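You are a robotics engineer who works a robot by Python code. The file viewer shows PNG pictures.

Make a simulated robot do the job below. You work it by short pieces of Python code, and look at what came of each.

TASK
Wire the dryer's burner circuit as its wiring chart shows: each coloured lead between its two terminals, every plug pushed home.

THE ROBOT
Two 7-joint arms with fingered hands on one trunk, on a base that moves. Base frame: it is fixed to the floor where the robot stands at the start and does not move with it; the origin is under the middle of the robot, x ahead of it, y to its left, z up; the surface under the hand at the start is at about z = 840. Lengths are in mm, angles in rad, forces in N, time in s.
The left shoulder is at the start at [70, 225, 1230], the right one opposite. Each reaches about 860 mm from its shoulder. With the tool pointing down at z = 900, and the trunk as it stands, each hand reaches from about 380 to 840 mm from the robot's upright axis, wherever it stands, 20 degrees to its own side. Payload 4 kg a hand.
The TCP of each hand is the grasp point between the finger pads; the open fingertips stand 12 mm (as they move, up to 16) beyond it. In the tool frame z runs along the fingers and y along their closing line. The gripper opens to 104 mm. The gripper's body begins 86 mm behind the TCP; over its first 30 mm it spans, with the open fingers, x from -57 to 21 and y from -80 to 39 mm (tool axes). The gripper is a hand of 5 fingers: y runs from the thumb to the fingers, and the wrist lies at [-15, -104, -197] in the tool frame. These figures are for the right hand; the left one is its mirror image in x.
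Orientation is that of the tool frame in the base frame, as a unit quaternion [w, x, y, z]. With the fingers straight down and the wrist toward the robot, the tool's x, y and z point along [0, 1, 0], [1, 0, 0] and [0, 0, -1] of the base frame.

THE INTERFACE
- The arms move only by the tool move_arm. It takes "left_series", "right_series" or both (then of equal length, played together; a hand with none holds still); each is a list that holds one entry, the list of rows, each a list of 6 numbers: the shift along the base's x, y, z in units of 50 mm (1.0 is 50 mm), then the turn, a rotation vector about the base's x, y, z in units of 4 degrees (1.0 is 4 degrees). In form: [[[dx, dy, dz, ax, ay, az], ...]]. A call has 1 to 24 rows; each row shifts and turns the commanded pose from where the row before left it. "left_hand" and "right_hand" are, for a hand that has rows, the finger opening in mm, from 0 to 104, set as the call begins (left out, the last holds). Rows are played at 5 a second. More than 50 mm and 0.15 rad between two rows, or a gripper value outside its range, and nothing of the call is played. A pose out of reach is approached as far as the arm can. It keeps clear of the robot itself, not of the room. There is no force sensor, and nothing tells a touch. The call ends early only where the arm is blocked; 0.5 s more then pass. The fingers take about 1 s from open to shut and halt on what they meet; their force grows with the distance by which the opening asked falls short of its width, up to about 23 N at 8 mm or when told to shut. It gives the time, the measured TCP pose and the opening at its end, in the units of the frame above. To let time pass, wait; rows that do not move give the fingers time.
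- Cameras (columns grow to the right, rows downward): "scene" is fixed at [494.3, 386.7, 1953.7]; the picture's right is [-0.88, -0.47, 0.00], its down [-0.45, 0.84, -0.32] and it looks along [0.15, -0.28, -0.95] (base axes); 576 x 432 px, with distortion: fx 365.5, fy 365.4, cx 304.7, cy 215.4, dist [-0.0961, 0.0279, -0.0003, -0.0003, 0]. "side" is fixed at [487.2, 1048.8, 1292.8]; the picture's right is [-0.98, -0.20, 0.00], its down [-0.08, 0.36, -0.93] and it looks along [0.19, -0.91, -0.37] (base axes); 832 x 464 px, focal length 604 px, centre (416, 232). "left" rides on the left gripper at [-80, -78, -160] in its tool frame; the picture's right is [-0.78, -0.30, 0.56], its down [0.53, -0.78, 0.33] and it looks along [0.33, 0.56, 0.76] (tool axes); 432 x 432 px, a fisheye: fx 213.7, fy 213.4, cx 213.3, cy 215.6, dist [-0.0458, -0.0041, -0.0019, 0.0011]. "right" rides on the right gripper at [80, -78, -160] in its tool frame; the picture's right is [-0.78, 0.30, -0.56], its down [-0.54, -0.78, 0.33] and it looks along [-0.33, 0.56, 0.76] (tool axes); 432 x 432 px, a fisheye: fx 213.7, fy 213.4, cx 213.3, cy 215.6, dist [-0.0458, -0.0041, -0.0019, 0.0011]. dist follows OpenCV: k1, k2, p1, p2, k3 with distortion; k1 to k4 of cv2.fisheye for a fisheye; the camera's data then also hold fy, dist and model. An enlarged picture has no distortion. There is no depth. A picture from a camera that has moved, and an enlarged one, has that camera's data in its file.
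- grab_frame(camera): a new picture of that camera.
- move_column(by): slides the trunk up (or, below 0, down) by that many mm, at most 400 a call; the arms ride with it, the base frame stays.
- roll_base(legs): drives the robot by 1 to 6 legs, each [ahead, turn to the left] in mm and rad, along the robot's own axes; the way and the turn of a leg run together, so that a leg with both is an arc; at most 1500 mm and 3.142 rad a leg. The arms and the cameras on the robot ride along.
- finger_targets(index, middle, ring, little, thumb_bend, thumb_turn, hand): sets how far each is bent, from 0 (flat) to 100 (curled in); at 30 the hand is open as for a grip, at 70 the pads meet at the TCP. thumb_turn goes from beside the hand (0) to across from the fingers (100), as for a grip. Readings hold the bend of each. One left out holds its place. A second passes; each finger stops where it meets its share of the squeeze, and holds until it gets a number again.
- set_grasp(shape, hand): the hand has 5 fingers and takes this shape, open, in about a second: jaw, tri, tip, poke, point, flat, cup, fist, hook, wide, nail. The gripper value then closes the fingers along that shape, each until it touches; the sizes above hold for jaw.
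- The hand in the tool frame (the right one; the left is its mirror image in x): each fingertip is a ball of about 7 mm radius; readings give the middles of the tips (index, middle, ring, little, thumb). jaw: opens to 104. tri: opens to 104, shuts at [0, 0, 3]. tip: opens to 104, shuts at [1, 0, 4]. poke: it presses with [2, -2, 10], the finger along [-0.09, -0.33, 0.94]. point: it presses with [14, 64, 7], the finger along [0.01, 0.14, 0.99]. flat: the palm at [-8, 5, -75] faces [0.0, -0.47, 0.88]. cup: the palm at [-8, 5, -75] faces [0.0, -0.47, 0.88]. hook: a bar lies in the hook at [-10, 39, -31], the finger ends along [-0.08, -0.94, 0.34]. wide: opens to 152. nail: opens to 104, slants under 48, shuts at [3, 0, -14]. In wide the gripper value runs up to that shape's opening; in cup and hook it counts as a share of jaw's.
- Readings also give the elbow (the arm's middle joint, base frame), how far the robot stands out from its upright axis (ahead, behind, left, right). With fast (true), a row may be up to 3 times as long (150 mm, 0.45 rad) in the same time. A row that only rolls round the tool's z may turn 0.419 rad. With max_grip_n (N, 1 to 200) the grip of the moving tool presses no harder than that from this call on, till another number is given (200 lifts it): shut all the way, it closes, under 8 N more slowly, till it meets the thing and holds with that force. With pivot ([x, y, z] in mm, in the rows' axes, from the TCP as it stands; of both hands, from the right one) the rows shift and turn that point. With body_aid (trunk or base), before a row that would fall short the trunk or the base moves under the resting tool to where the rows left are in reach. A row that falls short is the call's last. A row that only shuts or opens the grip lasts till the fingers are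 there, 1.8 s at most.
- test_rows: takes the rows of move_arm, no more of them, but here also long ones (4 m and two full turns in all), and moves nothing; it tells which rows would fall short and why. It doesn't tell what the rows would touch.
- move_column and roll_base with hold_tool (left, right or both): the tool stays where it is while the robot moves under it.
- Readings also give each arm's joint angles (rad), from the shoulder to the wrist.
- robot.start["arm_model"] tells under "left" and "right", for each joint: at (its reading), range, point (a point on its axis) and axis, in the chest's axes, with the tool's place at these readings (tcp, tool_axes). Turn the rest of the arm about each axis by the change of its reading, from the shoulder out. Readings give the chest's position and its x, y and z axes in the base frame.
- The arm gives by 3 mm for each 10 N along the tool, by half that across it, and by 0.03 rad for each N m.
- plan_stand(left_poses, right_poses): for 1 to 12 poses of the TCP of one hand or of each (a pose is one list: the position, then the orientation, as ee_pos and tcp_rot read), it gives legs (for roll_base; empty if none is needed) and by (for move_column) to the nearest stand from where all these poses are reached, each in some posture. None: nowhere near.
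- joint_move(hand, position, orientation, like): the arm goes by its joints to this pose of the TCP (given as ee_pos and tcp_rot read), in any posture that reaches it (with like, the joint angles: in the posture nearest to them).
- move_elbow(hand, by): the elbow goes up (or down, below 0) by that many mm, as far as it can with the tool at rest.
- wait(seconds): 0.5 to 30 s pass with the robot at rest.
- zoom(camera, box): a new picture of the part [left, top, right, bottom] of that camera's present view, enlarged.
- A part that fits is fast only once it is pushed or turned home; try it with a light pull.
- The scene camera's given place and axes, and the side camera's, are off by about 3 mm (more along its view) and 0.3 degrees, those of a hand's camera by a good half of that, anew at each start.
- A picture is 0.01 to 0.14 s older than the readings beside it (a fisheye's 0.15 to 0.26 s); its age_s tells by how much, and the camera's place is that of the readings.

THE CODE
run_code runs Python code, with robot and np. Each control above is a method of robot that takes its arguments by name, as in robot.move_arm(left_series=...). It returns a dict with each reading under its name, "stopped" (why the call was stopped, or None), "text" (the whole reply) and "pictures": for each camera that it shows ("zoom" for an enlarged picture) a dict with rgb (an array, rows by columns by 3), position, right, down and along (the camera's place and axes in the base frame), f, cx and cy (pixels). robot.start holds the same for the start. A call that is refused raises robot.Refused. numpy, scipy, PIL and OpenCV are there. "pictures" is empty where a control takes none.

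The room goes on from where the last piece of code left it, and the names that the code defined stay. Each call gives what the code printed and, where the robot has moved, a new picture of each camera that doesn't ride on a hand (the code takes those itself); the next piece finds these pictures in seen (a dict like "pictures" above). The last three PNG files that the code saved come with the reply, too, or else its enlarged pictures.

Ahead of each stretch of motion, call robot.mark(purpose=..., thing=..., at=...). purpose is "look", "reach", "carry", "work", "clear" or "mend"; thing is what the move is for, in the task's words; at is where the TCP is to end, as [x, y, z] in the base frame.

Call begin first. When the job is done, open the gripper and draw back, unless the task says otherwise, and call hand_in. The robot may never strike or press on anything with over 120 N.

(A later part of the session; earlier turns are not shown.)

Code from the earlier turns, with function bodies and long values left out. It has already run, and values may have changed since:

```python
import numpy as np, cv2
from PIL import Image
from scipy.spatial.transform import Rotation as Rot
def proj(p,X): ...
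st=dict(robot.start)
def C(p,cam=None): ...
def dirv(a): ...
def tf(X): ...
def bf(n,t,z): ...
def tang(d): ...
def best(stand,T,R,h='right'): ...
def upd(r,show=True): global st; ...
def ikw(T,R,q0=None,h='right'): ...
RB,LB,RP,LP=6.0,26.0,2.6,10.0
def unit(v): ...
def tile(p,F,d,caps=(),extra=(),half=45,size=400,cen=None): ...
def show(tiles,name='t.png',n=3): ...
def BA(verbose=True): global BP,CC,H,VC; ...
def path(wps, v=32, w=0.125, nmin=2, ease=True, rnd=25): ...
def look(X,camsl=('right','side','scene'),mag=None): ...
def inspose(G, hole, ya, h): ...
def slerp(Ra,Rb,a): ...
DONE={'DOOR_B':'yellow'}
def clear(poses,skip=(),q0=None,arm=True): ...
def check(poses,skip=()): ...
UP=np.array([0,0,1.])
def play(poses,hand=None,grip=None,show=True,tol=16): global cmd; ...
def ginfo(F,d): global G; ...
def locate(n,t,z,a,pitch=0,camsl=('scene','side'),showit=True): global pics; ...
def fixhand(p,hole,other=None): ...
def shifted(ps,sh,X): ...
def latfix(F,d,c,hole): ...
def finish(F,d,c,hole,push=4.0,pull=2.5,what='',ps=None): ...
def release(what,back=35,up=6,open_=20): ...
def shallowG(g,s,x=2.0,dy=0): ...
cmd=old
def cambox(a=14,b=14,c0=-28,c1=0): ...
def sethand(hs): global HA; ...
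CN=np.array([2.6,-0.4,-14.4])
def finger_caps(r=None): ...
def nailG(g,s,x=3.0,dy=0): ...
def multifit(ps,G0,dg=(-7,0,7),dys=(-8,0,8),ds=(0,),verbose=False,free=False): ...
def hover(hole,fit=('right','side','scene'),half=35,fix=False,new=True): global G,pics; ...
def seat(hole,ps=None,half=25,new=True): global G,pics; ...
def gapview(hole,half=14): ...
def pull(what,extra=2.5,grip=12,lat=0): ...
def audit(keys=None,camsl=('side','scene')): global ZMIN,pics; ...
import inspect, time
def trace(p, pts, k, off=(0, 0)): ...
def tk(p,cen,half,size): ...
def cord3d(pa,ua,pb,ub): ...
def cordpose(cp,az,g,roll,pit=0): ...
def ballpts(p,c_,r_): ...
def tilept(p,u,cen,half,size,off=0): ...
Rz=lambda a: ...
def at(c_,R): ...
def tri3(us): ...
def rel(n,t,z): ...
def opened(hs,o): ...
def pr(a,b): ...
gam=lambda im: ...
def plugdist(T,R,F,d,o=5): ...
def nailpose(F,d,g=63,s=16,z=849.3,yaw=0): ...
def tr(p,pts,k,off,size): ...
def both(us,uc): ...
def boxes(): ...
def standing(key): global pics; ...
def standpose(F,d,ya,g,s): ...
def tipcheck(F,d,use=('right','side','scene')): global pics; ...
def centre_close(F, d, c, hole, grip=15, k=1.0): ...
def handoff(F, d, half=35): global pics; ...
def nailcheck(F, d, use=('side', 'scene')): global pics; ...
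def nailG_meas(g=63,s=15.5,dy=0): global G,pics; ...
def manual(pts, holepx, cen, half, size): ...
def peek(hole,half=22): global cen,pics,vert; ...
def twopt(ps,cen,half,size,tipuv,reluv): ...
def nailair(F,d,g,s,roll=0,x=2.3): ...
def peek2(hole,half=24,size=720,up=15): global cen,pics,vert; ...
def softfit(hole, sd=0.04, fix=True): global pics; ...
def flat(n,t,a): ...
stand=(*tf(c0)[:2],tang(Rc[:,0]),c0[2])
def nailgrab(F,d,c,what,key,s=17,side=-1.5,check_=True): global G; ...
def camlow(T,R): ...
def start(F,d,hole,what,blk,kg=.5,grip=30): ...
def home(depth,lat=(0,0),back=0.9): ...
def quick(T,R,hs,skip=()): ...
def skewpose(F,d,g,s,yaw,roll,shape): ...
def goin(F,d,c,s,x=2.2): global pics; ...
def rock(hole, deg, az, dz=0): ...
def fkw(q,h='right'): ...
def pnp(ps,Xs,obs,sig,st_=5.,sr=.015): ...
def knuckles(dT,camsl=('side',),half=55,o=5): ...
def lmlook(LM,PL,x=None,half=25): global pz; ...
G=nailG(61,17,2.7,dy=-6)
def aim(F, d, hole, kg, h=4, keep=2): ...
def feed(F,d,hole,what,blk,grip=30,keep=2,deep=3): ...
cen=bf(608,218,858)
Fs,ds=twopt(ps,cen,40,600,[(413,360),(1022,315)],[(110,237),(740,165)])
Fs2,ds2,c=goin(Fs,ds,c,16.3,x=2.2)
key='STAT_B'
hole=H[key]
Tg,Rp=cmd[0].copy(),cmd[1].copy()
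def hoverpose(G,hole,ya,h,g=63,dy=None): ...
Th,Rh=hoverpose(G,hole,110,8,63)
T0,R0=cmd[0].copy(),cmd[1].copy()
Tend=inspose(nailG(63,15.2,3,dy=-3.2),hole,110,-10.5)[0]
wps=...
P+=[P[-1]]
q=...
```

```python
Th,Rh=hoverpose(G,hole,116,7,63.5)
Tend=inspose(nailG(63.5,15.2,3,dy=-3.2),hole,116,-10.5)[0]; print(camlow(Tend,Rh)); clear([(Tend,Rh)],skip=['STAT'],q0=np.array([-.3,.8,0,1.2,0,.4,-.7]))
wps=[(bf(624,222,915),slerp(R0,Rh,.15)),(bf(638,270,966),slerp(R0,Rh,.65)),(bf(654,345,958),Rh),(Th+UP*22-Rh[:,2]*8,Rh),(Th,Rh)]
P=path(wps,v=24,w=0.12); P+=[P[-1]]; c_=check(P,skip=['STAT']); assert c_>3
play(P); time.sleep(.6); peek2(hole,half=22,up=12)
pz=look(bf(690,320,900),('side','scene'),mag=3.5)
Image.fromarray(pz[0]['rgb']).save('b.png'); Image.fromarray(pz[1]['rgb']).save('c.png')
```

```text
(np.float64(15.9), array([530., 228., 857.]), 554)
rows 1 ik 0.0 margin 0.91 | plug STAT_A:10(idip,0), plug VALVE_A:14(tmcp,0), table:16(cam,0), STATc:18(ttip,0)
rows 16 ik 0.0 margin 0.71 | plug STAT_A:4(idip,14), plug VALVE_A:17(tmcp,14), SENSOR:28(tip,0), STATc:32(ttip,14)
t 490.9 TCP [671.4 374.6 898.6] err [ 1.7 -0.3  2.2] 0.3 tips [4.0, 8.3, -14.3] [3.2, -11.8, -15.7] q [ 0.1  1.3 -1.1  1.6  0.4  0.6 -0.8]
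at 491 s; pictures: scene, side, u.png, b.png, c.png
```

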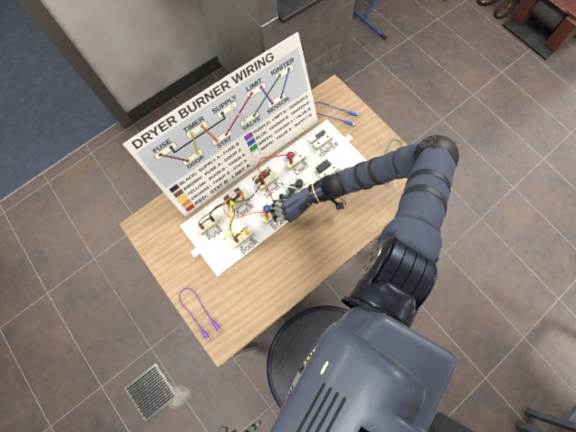

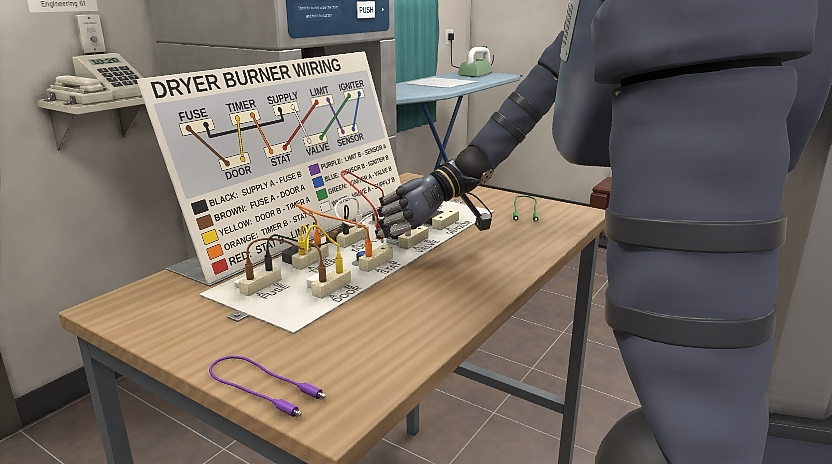

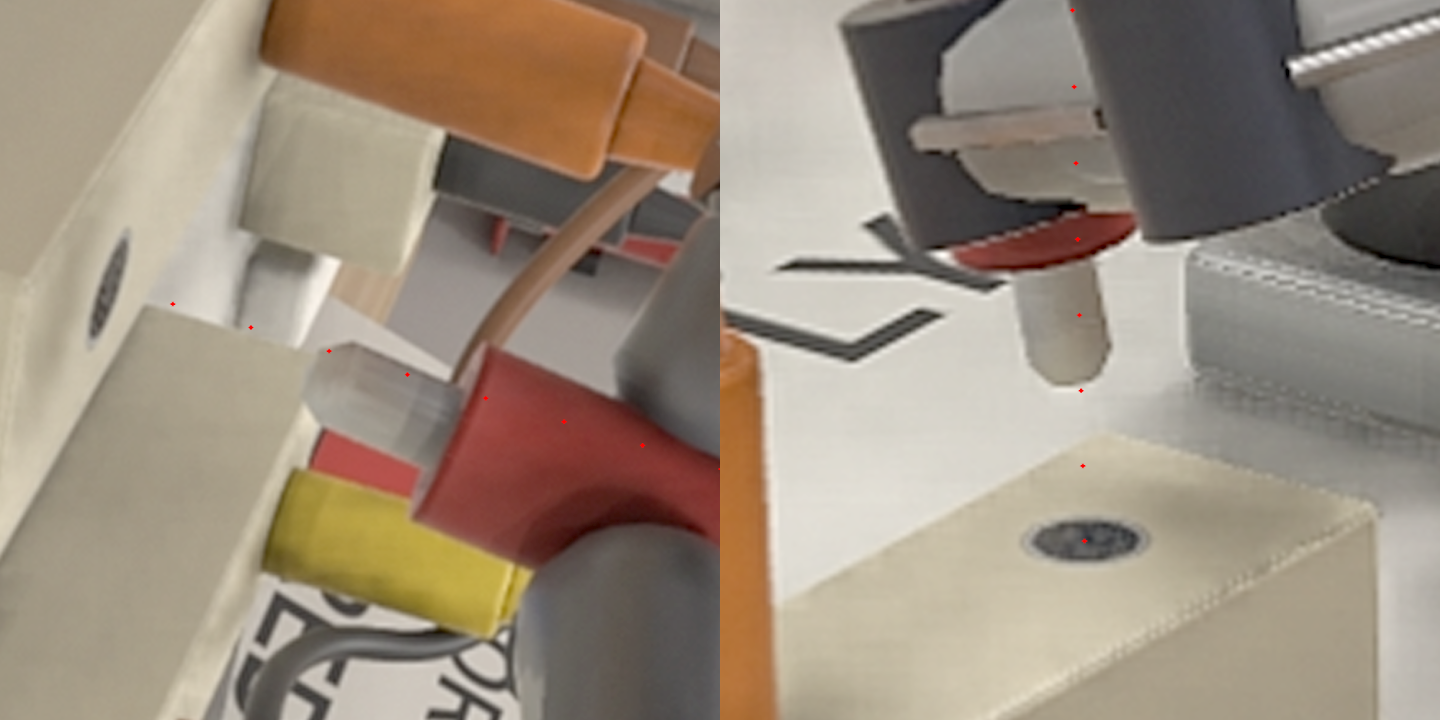

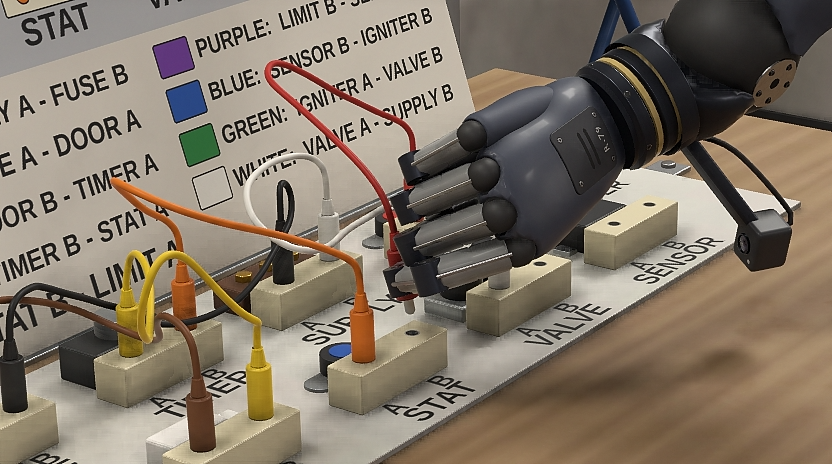

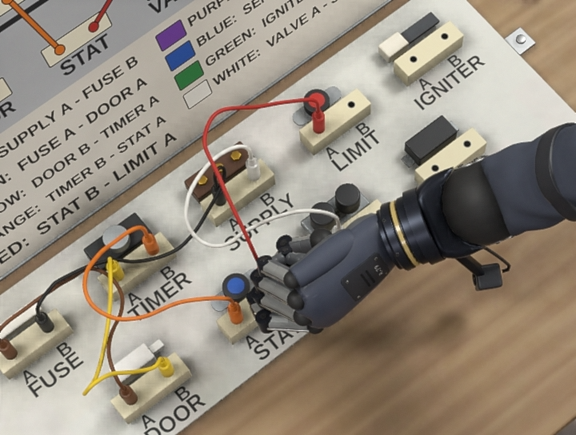

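```python
F,d,sh=manual([[(-10,(311,372)),(0,(451,431)),(8,(571,484))],[(-10,(1073,381)),(0,(1045,234))]],(109,290),cen,22,720); print(sh); ginfo(F,d)
Ta,Ra=aim(F,d,hole,.15,h=3.5); print(camlow(Ta-UP*15,Ra))
P=path([(Ta,Ra)],v=4,w=0.05,ease=False)+[(Ta,Ra)]; check(P,skip=['STAT']); play(P); time.sleep(.6); peek2(hole,half=20,up=10)
```

```text
tip-hole [ 0.9  0.2 11.9] tilt [ 9.3 -0.5] res [-1.1 -1.  -0.6 -0.5 -0.7 -0.5 -0.4 -1.3 -0.1 -1.8 -0.2  0.1]
[-3.87 -0.83]
gamma 71.6 dy 1.6 s 12.7 outward 2.1 tip dist 20.1
(np.float64(9.2), array([534., 231., 850.]), 557)
rows 4 ik 0.0 margin 0.91 | plug STAT_A:5(idip,0), plug VALVE_A:17(tmcp,1), STATc:25(ttip,2), table:25(cam,2)
t 491.8 TCP [670.1 375.3 890.6] err [1.9 0.1 2.4] 0.4 tips [4.0, 8.3, -14.3] [3.2, -11.8, -15.7] q [ 0.1  1.3 -1.   1.6  0.4  0.6 -0.9]
at 492 s; pictures: scene, side, u.png
```

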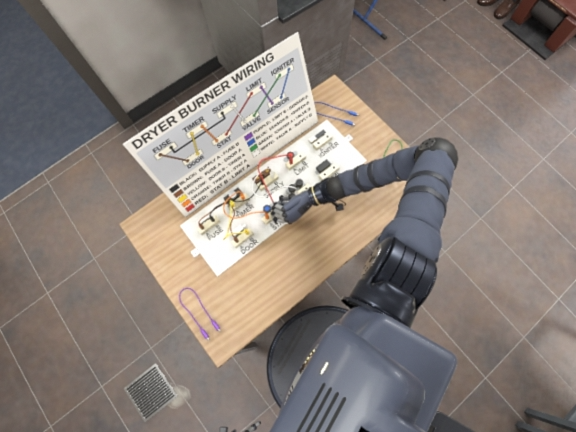

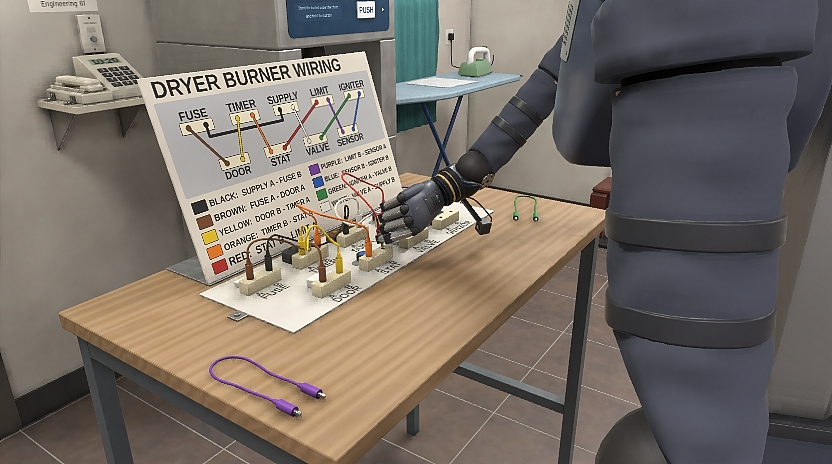

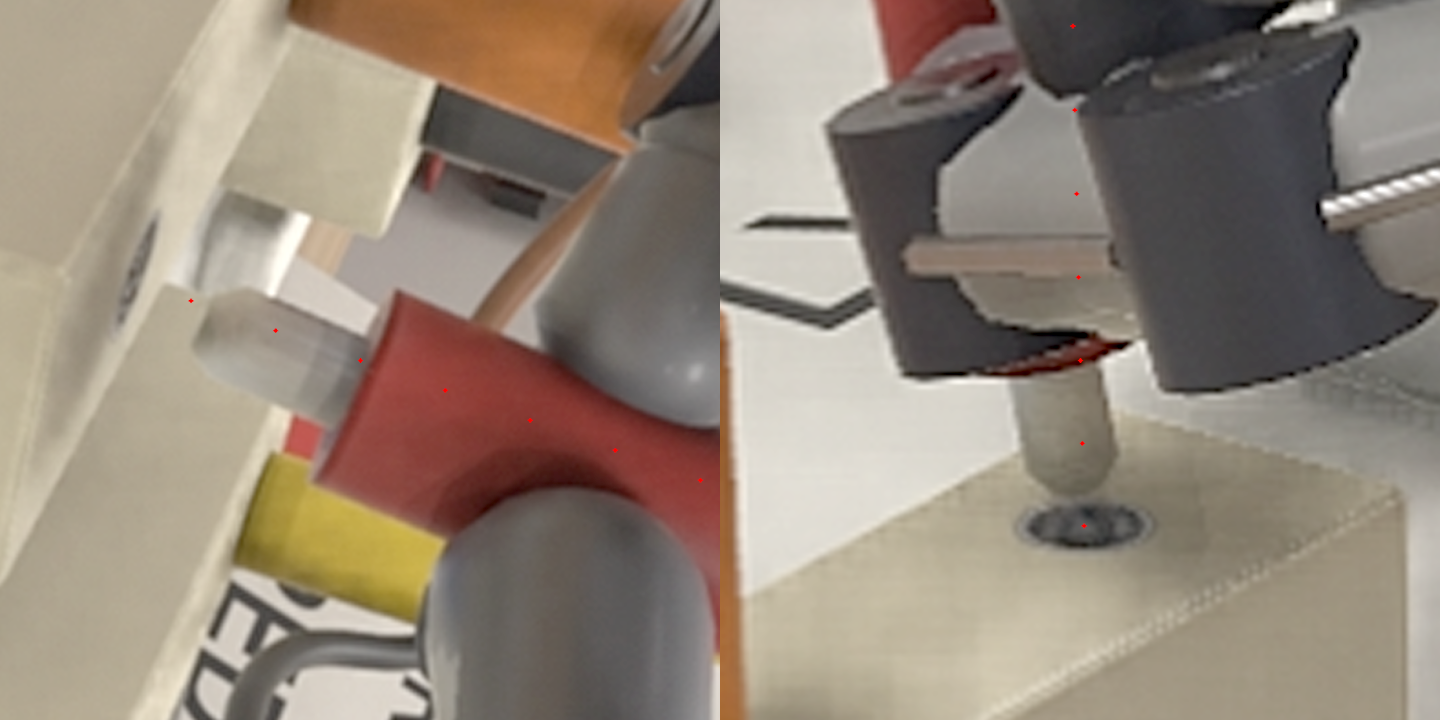

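```python
upd(robot.wait(seconds=0.5)); peek2(hole,half=20,up=10)
```

```text
t 492.3 stop None TCP [670.2 375.1 890.7] gap 4.1 q [ 0.12  1.27 -1.04  1.61  0.43  0.58 -0.85] elb [ 413.   76. 1227.] chest z 1338.7
at 492 s; pictures: scene, side, u.png
```

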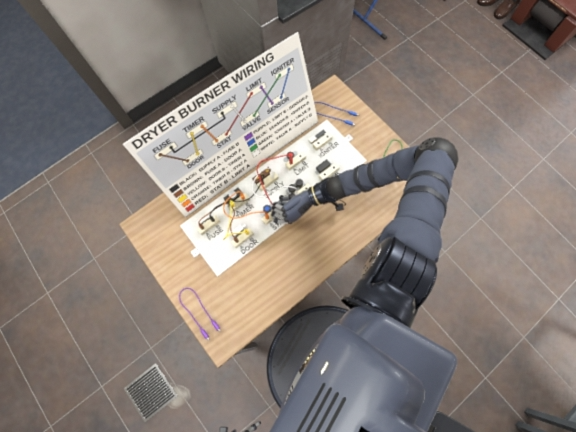

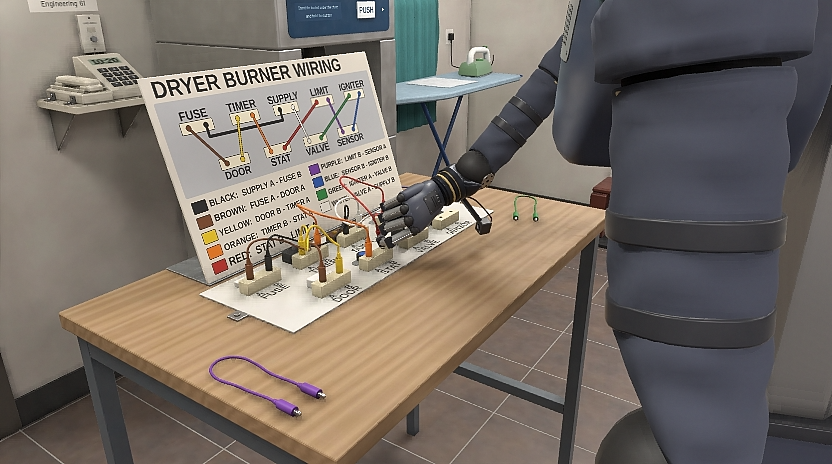

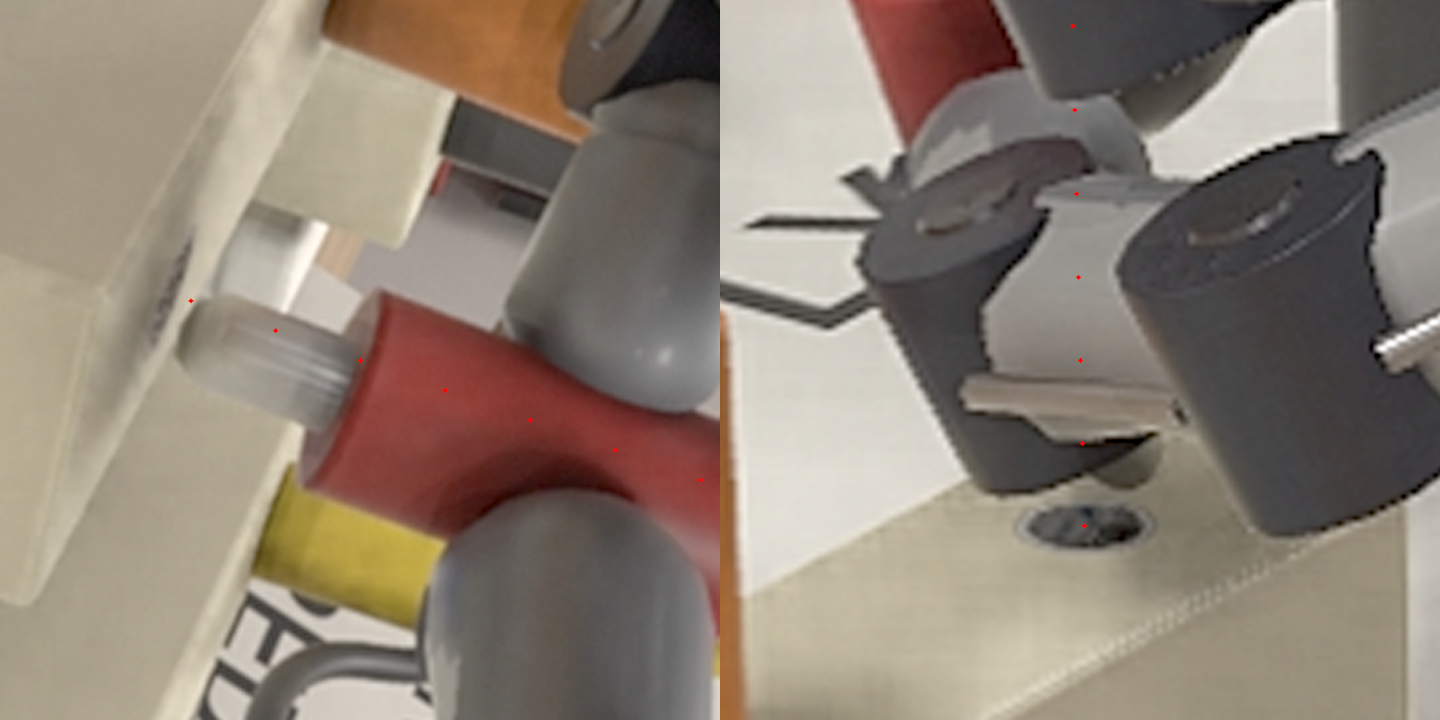

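```python
print(st['right_fingertips'],{k:v for k,v in st.items() if 'right' in k and 'finger' in k and k!='right_fingertips'})
pz=look(hole+UP*22,('right','side','scene'))
show([gam(tile(p,None,None,half=40,size=500,cen=hole+UP*22)) for p in pz],'b.png')
```

```text
[[7.0, 7.9, -12.6], [-9.4, -3.9, -58.8], [-25.4, -3.9, -66.5], [-37.0, -5.4, -70.0], [3.2, -11.8, -15.7]] {'right_finger_gap': 4.1}
at 492 s; pictures: b.png
```

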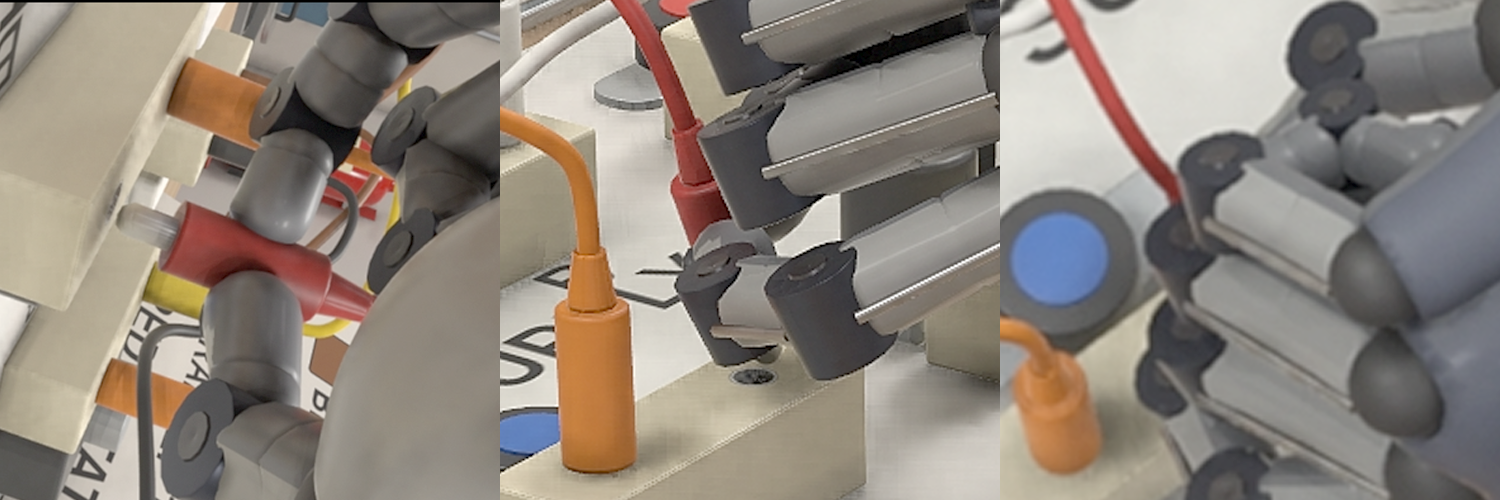

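```python
pics=look(hole+UP*10,('right','side')); cen=hole+UP*10
# rear face from the wider side picture
pr=pz[1]; uv_r=tilept(pr,(693,183),hole+UP*22,40,500,500); qr=C(pr)
ray=unit(qr['along']+qr['right']*(uv_r[0]-qr['cx'])/qr['f']+qr['down']*(uv_r[1]-qr['cy'])/qr['f']); Xr=qr['position']+ray*np.linalg.norm(hole+UP*35-qr['position'])
q1=C(pics[1]); c_=proj(q1,cen); k=720/(2*20*q1['f']/((cen-q1['position'])@q1['along'])); ur=(proj(q1,Xr)-c_)*k+360+[720,0]; print(ur)
F,d,sh=manual([[(-10,(183,327)),(0,(343,388)),(8,(480,439))],[(-10,(1128,481)),(25.5,tuple(ur))]],(173,293),cen,20,720); print(sh); ginfo(F,d)
```

```text
[910.   -34.55]
tip-hole [-0.5 -3.7  1.4] tilt [11.5 15.9] res [-0.2  0.3  0.2 -0.1 -0.3 -0.6  0.1  0.1 -0.2 -0.6 -0.5 -0.3]
[-0.98 -0.41]
gamma 82.2 dy -9.9 s 13.6 outward 3.9 tip dist 19.7
at 492 s; pictures: 1394_zoom.png, 1395_zoom.png
```

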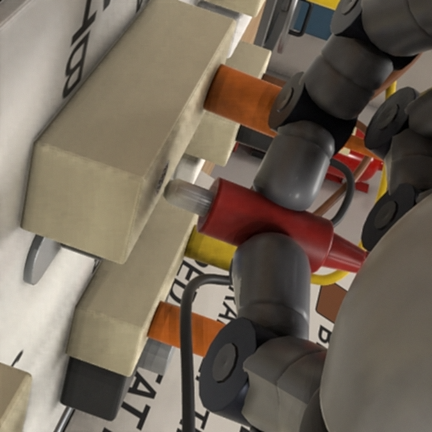

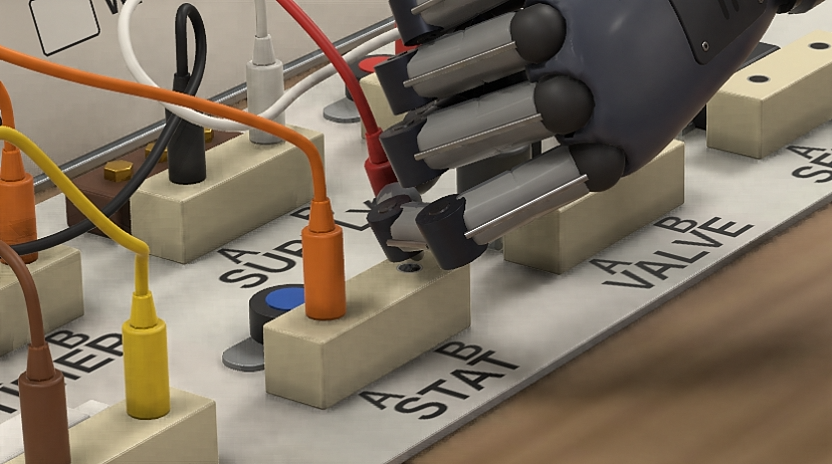

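```python
R=cmd[1].copy(); y=R[:,1].copy(); y[2]=0; y=unit(y); fw=np.cross(y,UP); print(tang(fw))
dR=Rot.from_rotvec(np.cross(UP,-y)*np.radians(4.5)+np.cross(UP,-fw)*np.radians(1.5)).as_matrix(); Ra=dR@R; d2=dR@d
tip=F+LP*d; Ta=hole+dR@(cmd[0]-tip); lat=d2*24; lat[2]=0; print('lean left',np.degrees(tf(-d2)[:2]),tf(lat))
P=[(Ta+UP*2.2+(cmd[0]-Ta)*[.5,.5,0],slerp(R,Ra,.5)),(Ta+UP*2.2,Ra),(Ta+UP*1.6,Ra),(Ta+UP*1.6,Ra),(Ta+UP*1.6,Ra)]
check(P,skip=['STAT']); print(camlow(Ta+lat-UP*10,Ra)); play(P); time.sleep(.6); peek2(hole,half=20,up=10)
```

```text
26.042096086393286
lean left [12.06 11.41] [-5.05 -4.78  0.  ]
rows 5 ik 0.0 margin 0.93 | plug STAT_A:4(idip,1), table:15(cam,2), plug VALVE_A:17(tmcp,0), STATc:25(ttip,2)
(np.float64(2.0), array([516., 206., 843.]), 553)
t 493.5 TCP [672.  376.8 891.2] err [ 3.1 -0.5  2. ] 0.3 tips [7.0, 7.9, -12.6] [4.5, -11.8, -14.8] q [ 0.1  1.2 -1.   1.6  0.4  0.7 -0.8]
at 494 s; pictures: scene, side, u.png
```

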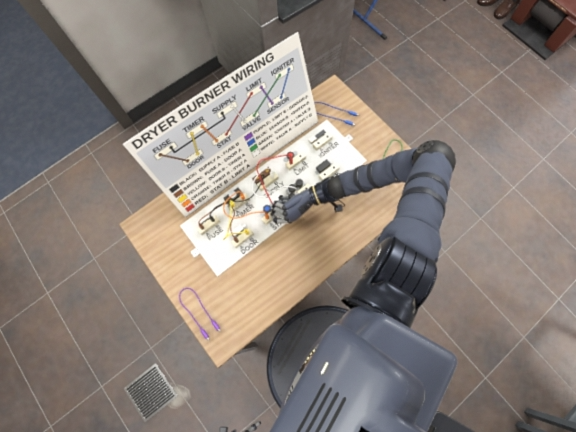

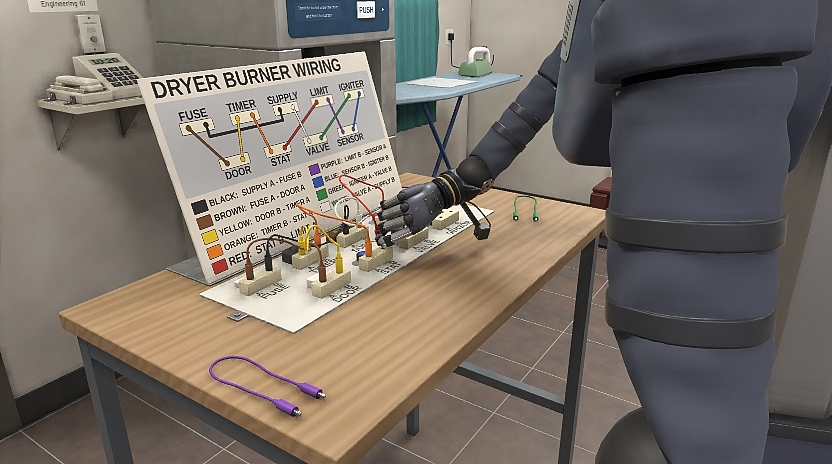

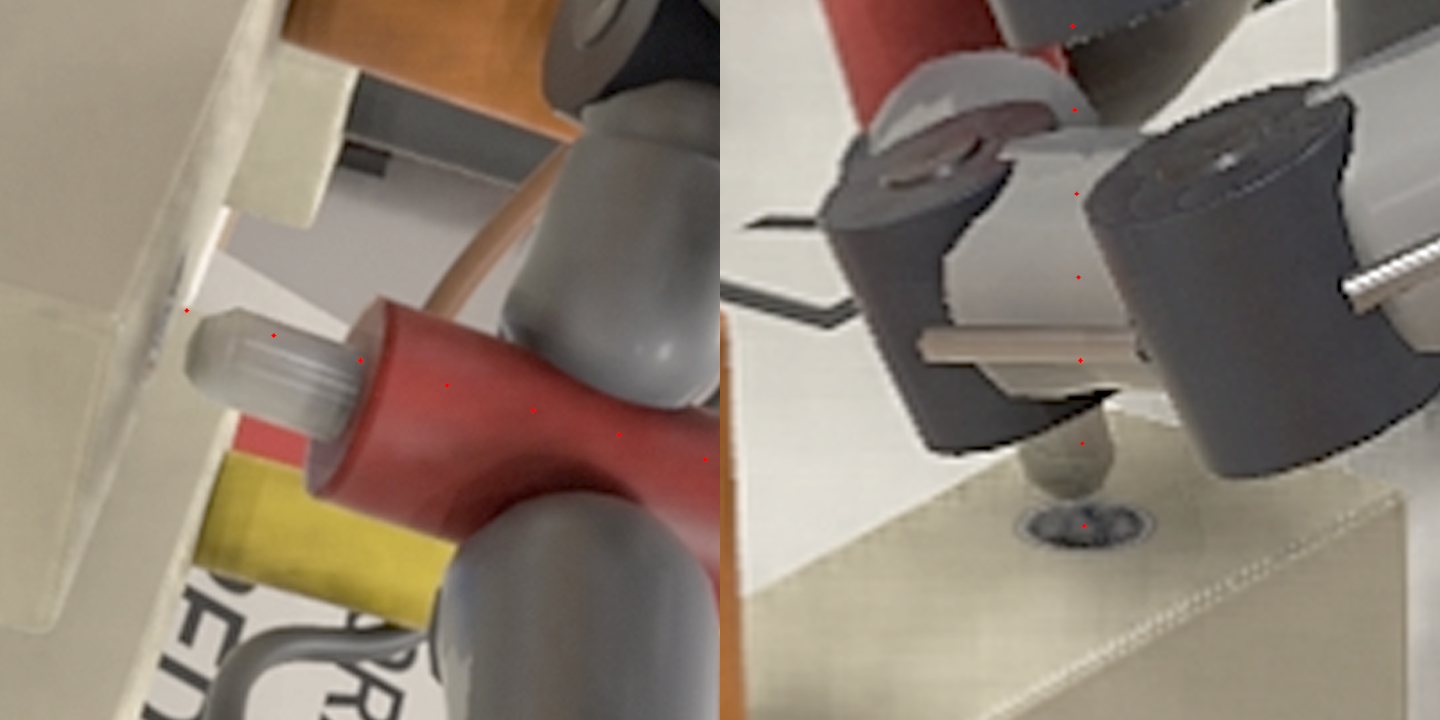

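```python
R=cmd[1].copy(); T0=cmd[0].copy(); Ta=T0+dirv(135)*1.2+dirv(223)*.4-UP*1.8; lat=dirv(211)*7.4
pc=R@CN
def pit(T,a):
    dR=Rot.from_rotvec(np.cross(UP,fw)*np.radians(a)).as_matrix(); return T+pc-dR@pc,dR@R
P=[pit(Ta+UP*1.3,0),pit(Ta+UP*.2,0),pit(Ta-UP*1.8+lat*.05,0),pit(Ta-UP*2.6+lat*.3,.5),pit(Ta-UP*3.1+lat*.6,1.2),pit(Ta-UP*3.7+lat*.85,2),pit(Ta-UP*4.8+lat,2.5),pit(Ta-UP*6+lat,2.5),pit(Ta-UP*6+lat,2.5),pit(Ta-UP*6+lat,2.5)]
check(P,skip=['STAT']); print(camlow(P[-1][0]-UP*5,P[-1][1]))
robot.mark(purpose='work',thing='push the red plug into STAT B',at=list(P[-1][0]-UP*5))
play(P,hand=0,grip=14); time.sleep(.6); peek(hole)
```

```text
rows 10 ik 0.0 margin 0.96 | plug STAT_A:5(idip,0), table:11(cam,2), plug VALVE_A:17(tmcp,6), VALVE:22(tmcp,7)
(np.float64(9.3), array([512., 207., 850.]), 549)
t 495.6 TCP [663.8 373.7 884.9] err [ 2.6 -0.2  4.1] 0.4 tips [7.0, 7.9, -12.6] [3.6, -13.2, -15.2] q [ 0.1  1.3 -1.1  1.6  0.4  0.7 -0.8]
at 496 s; pictures: scene, side, t.png
```

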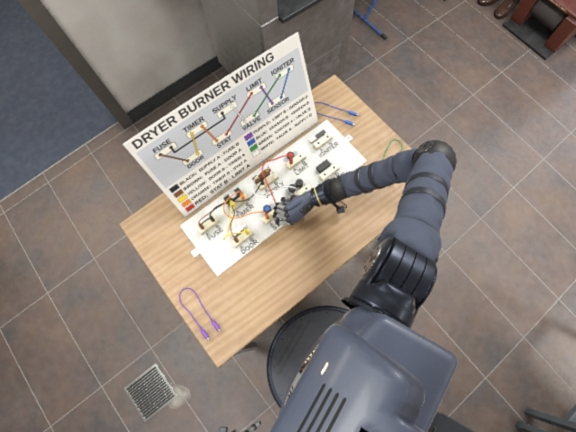

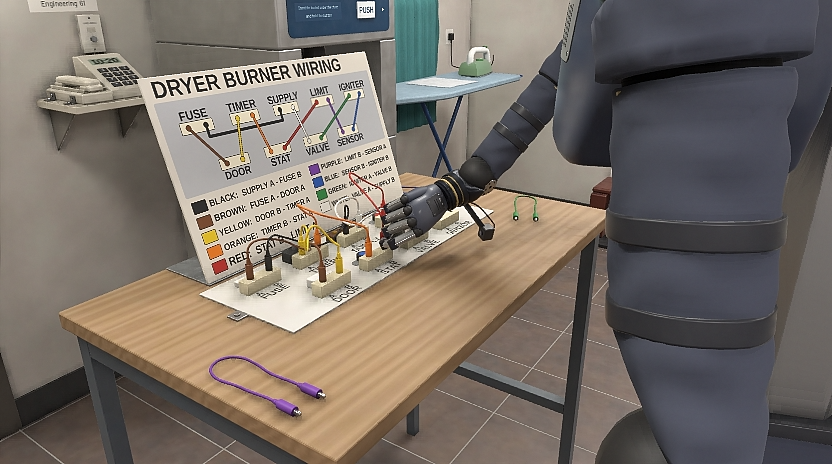

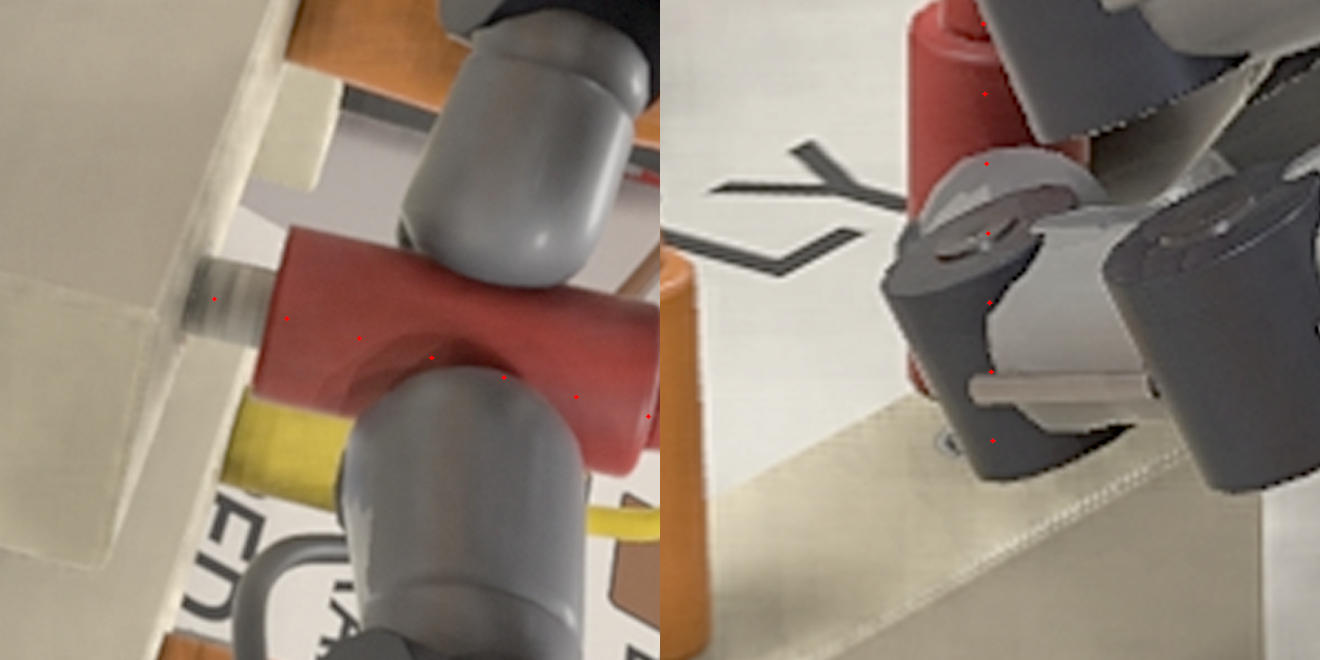

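```python
Ra=cmd[1]; T1=cmd[0]+dirv(-12)*1.0+dirv(-64)*.9
print(camlow(T1-UP*8,Ra))
play([(T1-UP*7.5*a,Ra) for a in(0,.1,.32,.56,.8,1,1,1)],hand=0,grip=30); time.sleep(.6); peek(hole)
```

```text
(np.float64(6.3), array([513., 206., 847.]), 551)
t 497.3 TCP [666.8 372.9 880. ] err [ 4.1 -0.1  6.7] 0.4 tips [4.0, 7.6, -13.1] [4.2, -11.9, -14.9] q [ 0.1  1.2 -1.1  1.5  0.4  0.7 -0.8]
at 497 s; pictures: scene, side, t.png
```

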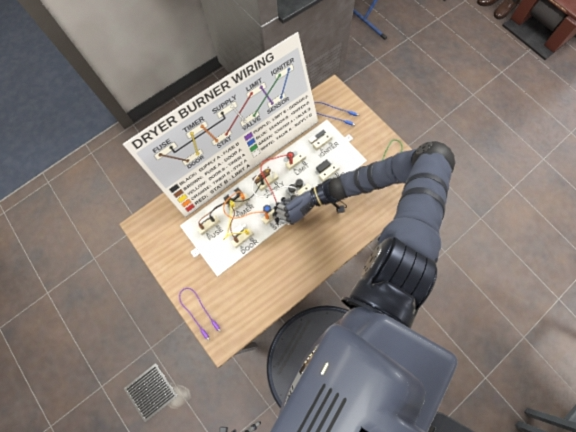

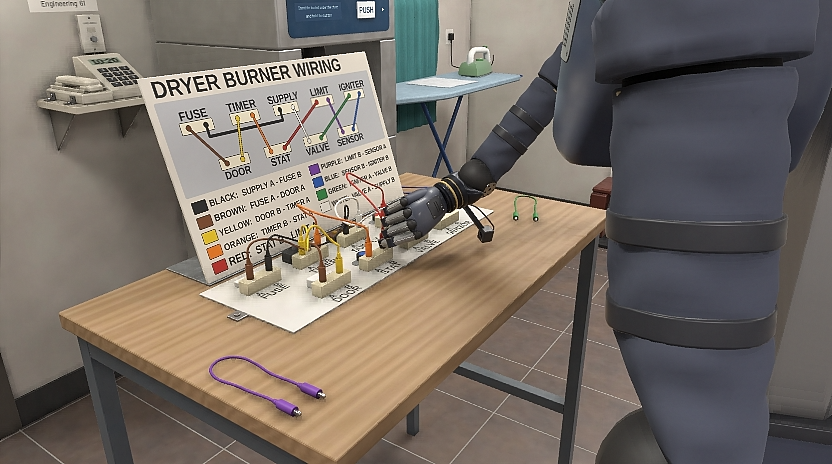

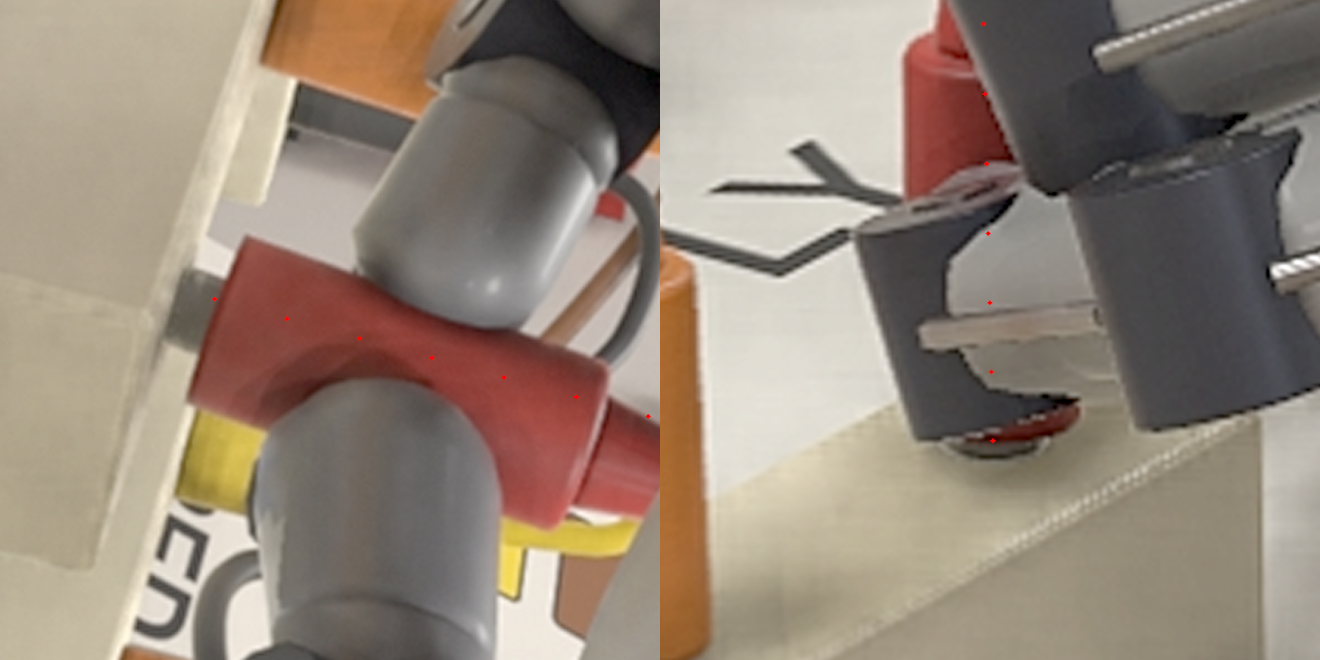

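```python
Tn,Rn=rock(hole,3.2,125,dz=0); print(camlow(Tn-UP*4.3,Rn))
play([((cmd[0]+Tn)/2,slerp(cmd[1],Rn,.5)),(Tn-UP*1,Rn),(Tn-UP*2.6,Rn),(Tn-UP*4.3,Rn),(Tn-UP*4.3,Rn),(Tn-UP*4.3,Rn)]); time.sleep(.6); peek(hole)
```

```text
(np.float64(5.0), array([528., 230., 846.]), 551)
t 498.6 TCP [666.2 373.1 876.5] err [ 4.  -0.4  7.5] 0.3 tips [4.0, 7.6, -13.1] [4.2, -11.9, -14.9] q [ 0.1  1.2 -1.   1.6  0.4  0.6 -0.8]
at 499 s; pictures: scene, side, t.png
```

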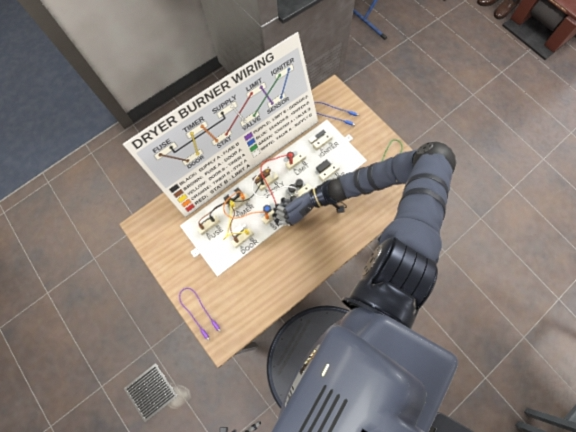

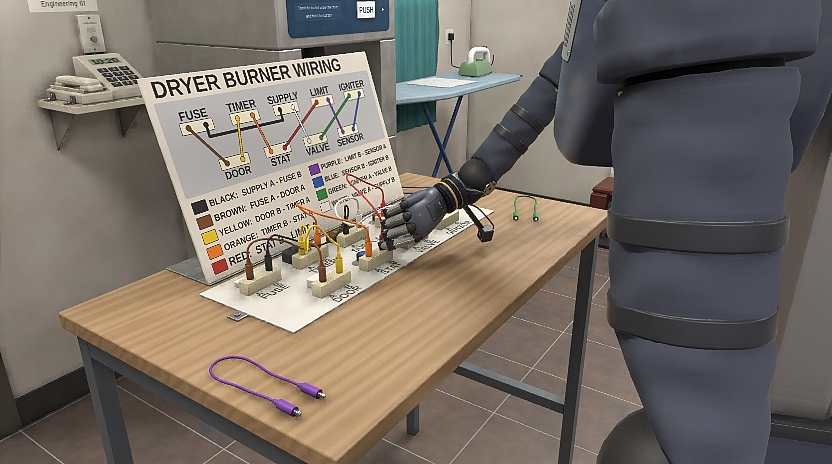

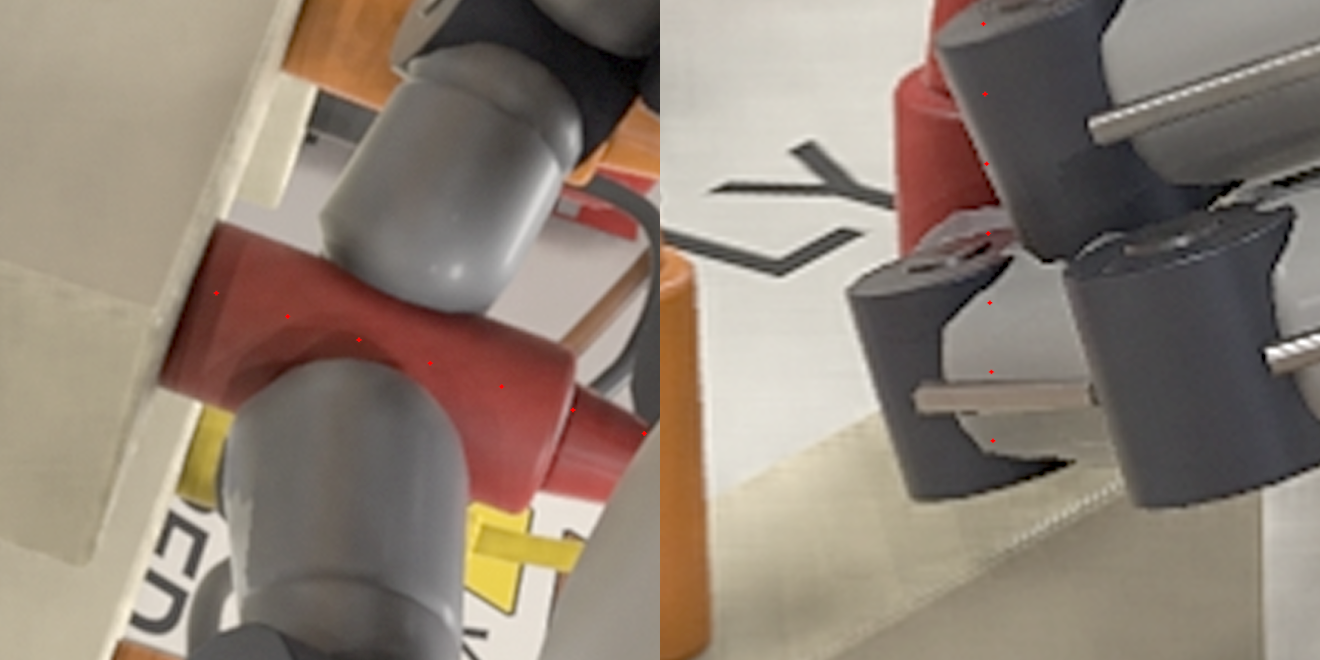

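```python
T1=cmd[0]-UP*1.0; play([(T1,cmd[1])]*3)
pull('red plug in STAT B',extra=-1.5,grip=14); peek(hole)
```

```text
t 499.4 TCP [666.2 373.2 876.1] err [ 4.  -0.3  8.1] 0.2 tips [4.0, 7.6, -13.1] [4.2, -11.9, -14.9] q [ 0.1  1.2 -1.   1.6  0.4  0.6 -0.8]
t 500.5 TCP [665.6 373.  878.3] err [ 3.4 -0.6  2.9] 0.3 tips [2.7, 8.4, -13.1] [5.2, -12.1, -14.8] q [ 0.1  1.2 -1.   1.6  0.4  0.6 -0.8]
at 501 s; pictures: scene, side, t.png
```

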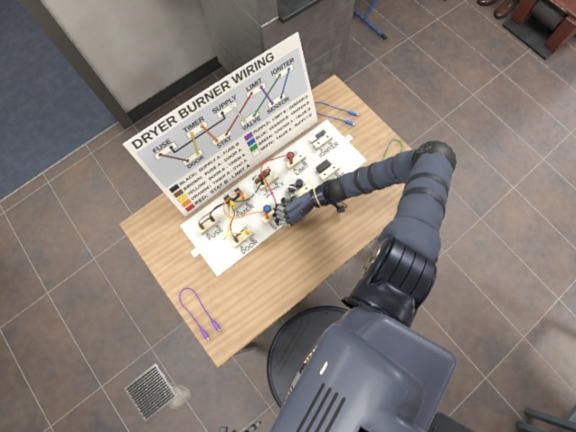

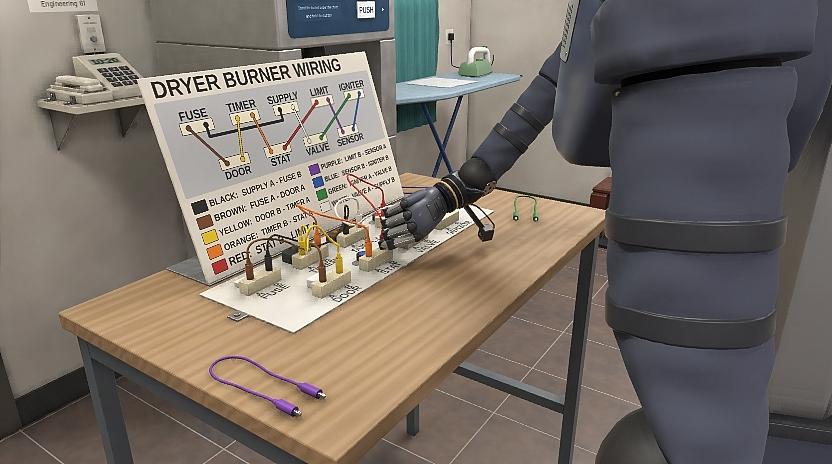

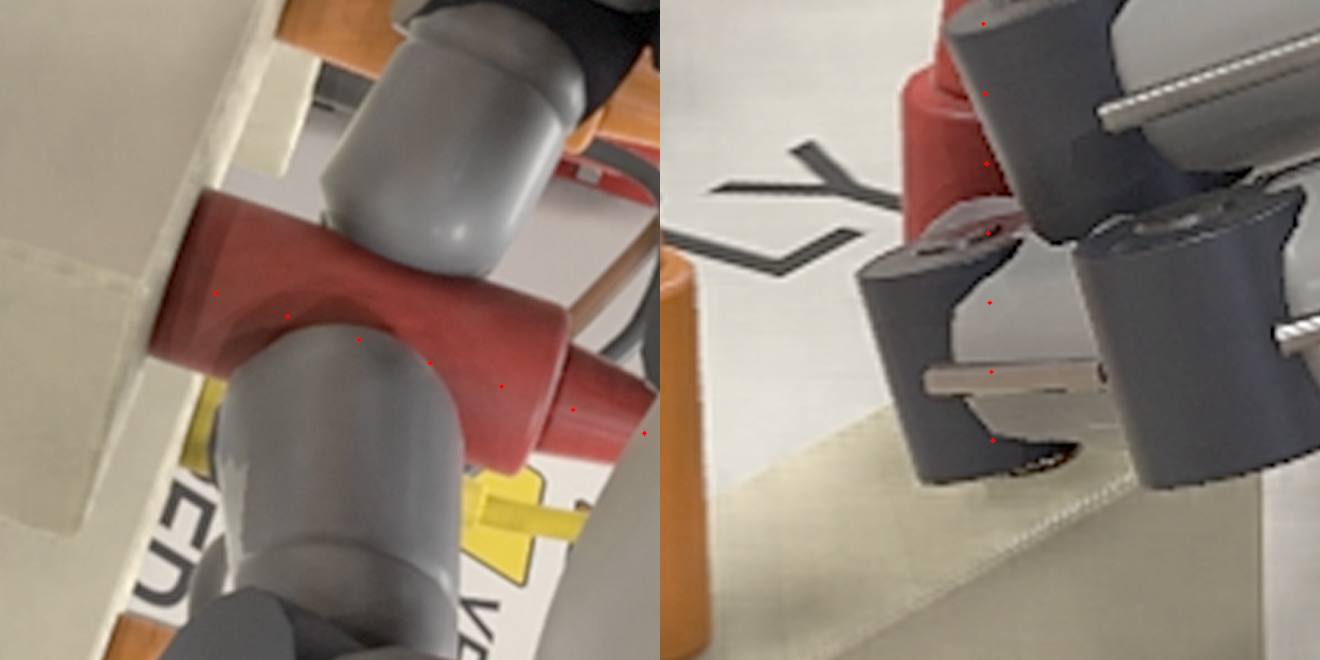

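```python
DONE['STAT_B']=1
Tr=release('red plug in STAT B',back=40,up=10,open_=18)
P=path([(cmd[0]-cmd[1][:,2]*14+UP*1,cmd[1]),(Tr,cmd[1])],v=16,rnd=8); check(P,skip=['STAT','plug STAT_B']); play(P); time.sleep(.6)
Fp,dp=locate(481,726,846.9,180); Fp2,dp2=locate(482,765,846.9,180,showit=False)
audit(['STAT_B','LIMIT_A','STAT_A'])
for yaw in (-14,-8,0):
    T_,R_=nailpose(Fp,dp,62,17,849.3,yaw); print(yaw,round(plugdist(T_-R_[:,1]*1.8,R_,Fp2,dp2),1))
Tp,Rp=nailpose(Fp,dp,62,17,849.3,-8)
for o in best(stand,Tp,Rp): print(o[0],round(o[1],2),np.round(o[2],2),o[3].round())
```

```text
t 501.4 TCP [666.9 370.9 880. ] err [ 2.7 -2.3  1.7] 0.4 tips [2.9, 15.2, -12.2] [5.0, -17.0, -14.9] q [ 0.1  1.3 -1.   1.6  0.4  0.6 -0.8]
rows 5 ik 0.0 margin 0.8 | plug STAT_A:15(idip,0), plug VALVE_A:16(tmcp,0), table:18(cam,0), VALVE:24(tmcp,0)
t 502.8 TCP [633.7 355.3 908.2] err [ 1.5 -1.6  2.5] 0.2 tips [2.9, 17.0, -13.5] [3.2, -17.3, -14.8] q [-0.   1.4 -1.   1.7  0.6  0.6 -1. ]
plug F [482.8 724.5 847. ] ang 179.8 pitch 0.6 score 78
plug F [483.9 764.3 847. ] ang 178.6 pitch 0.5 score 79
STAT_B front-hole [ 0.09 -0.17 -0.14] tilt(n,t) [ 1.  -1.1] sh [0. 0.] scores [(87, -0.1), (87, -0.2)]
LIMIT_A front-hole [ 0.05 -0.32 -0.2 ] tilt(n,t) [-0.6 -0.2] sh [0. 0.] scores [(70, -0.2), (69, -0.2)]
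STAT_A front-hole [ 0.03 -0.06 -0.02] tilt(n,t) [ 2.1 -1.3] sh [0. 0.] scores [(78, -0.0), (78, -0.0)]
-14 -3.0
-8 -3.5
0 -3.7
False 0.0 [ 0.79  0.42 -1.51  1.4  -1.57  0.62 -3.  ] [ 534.  326. 1122.]
False 0.0 [ 0.79  0.42 -1.51  1.4  -1.57  0.63 -3.  ] [ 534.  326. 1122.]
True 0.66 [ 0.37  0.25 -0.83  1.41  1.13 -1.06 -0.39] [ 432.  340. 1042.]
True 0.8 [ 0.64  0.4  -1.27  1.41  1.41 -0.77 -0.28] [ 503.  321. 1091.]
True 0.7 [ 0.43  0.3  -0.93  1.41  1.2  -1.   -0.36] [ 449.  332. 1052.]
at 503 s; pictures: scene, side, l.png, t.png
```

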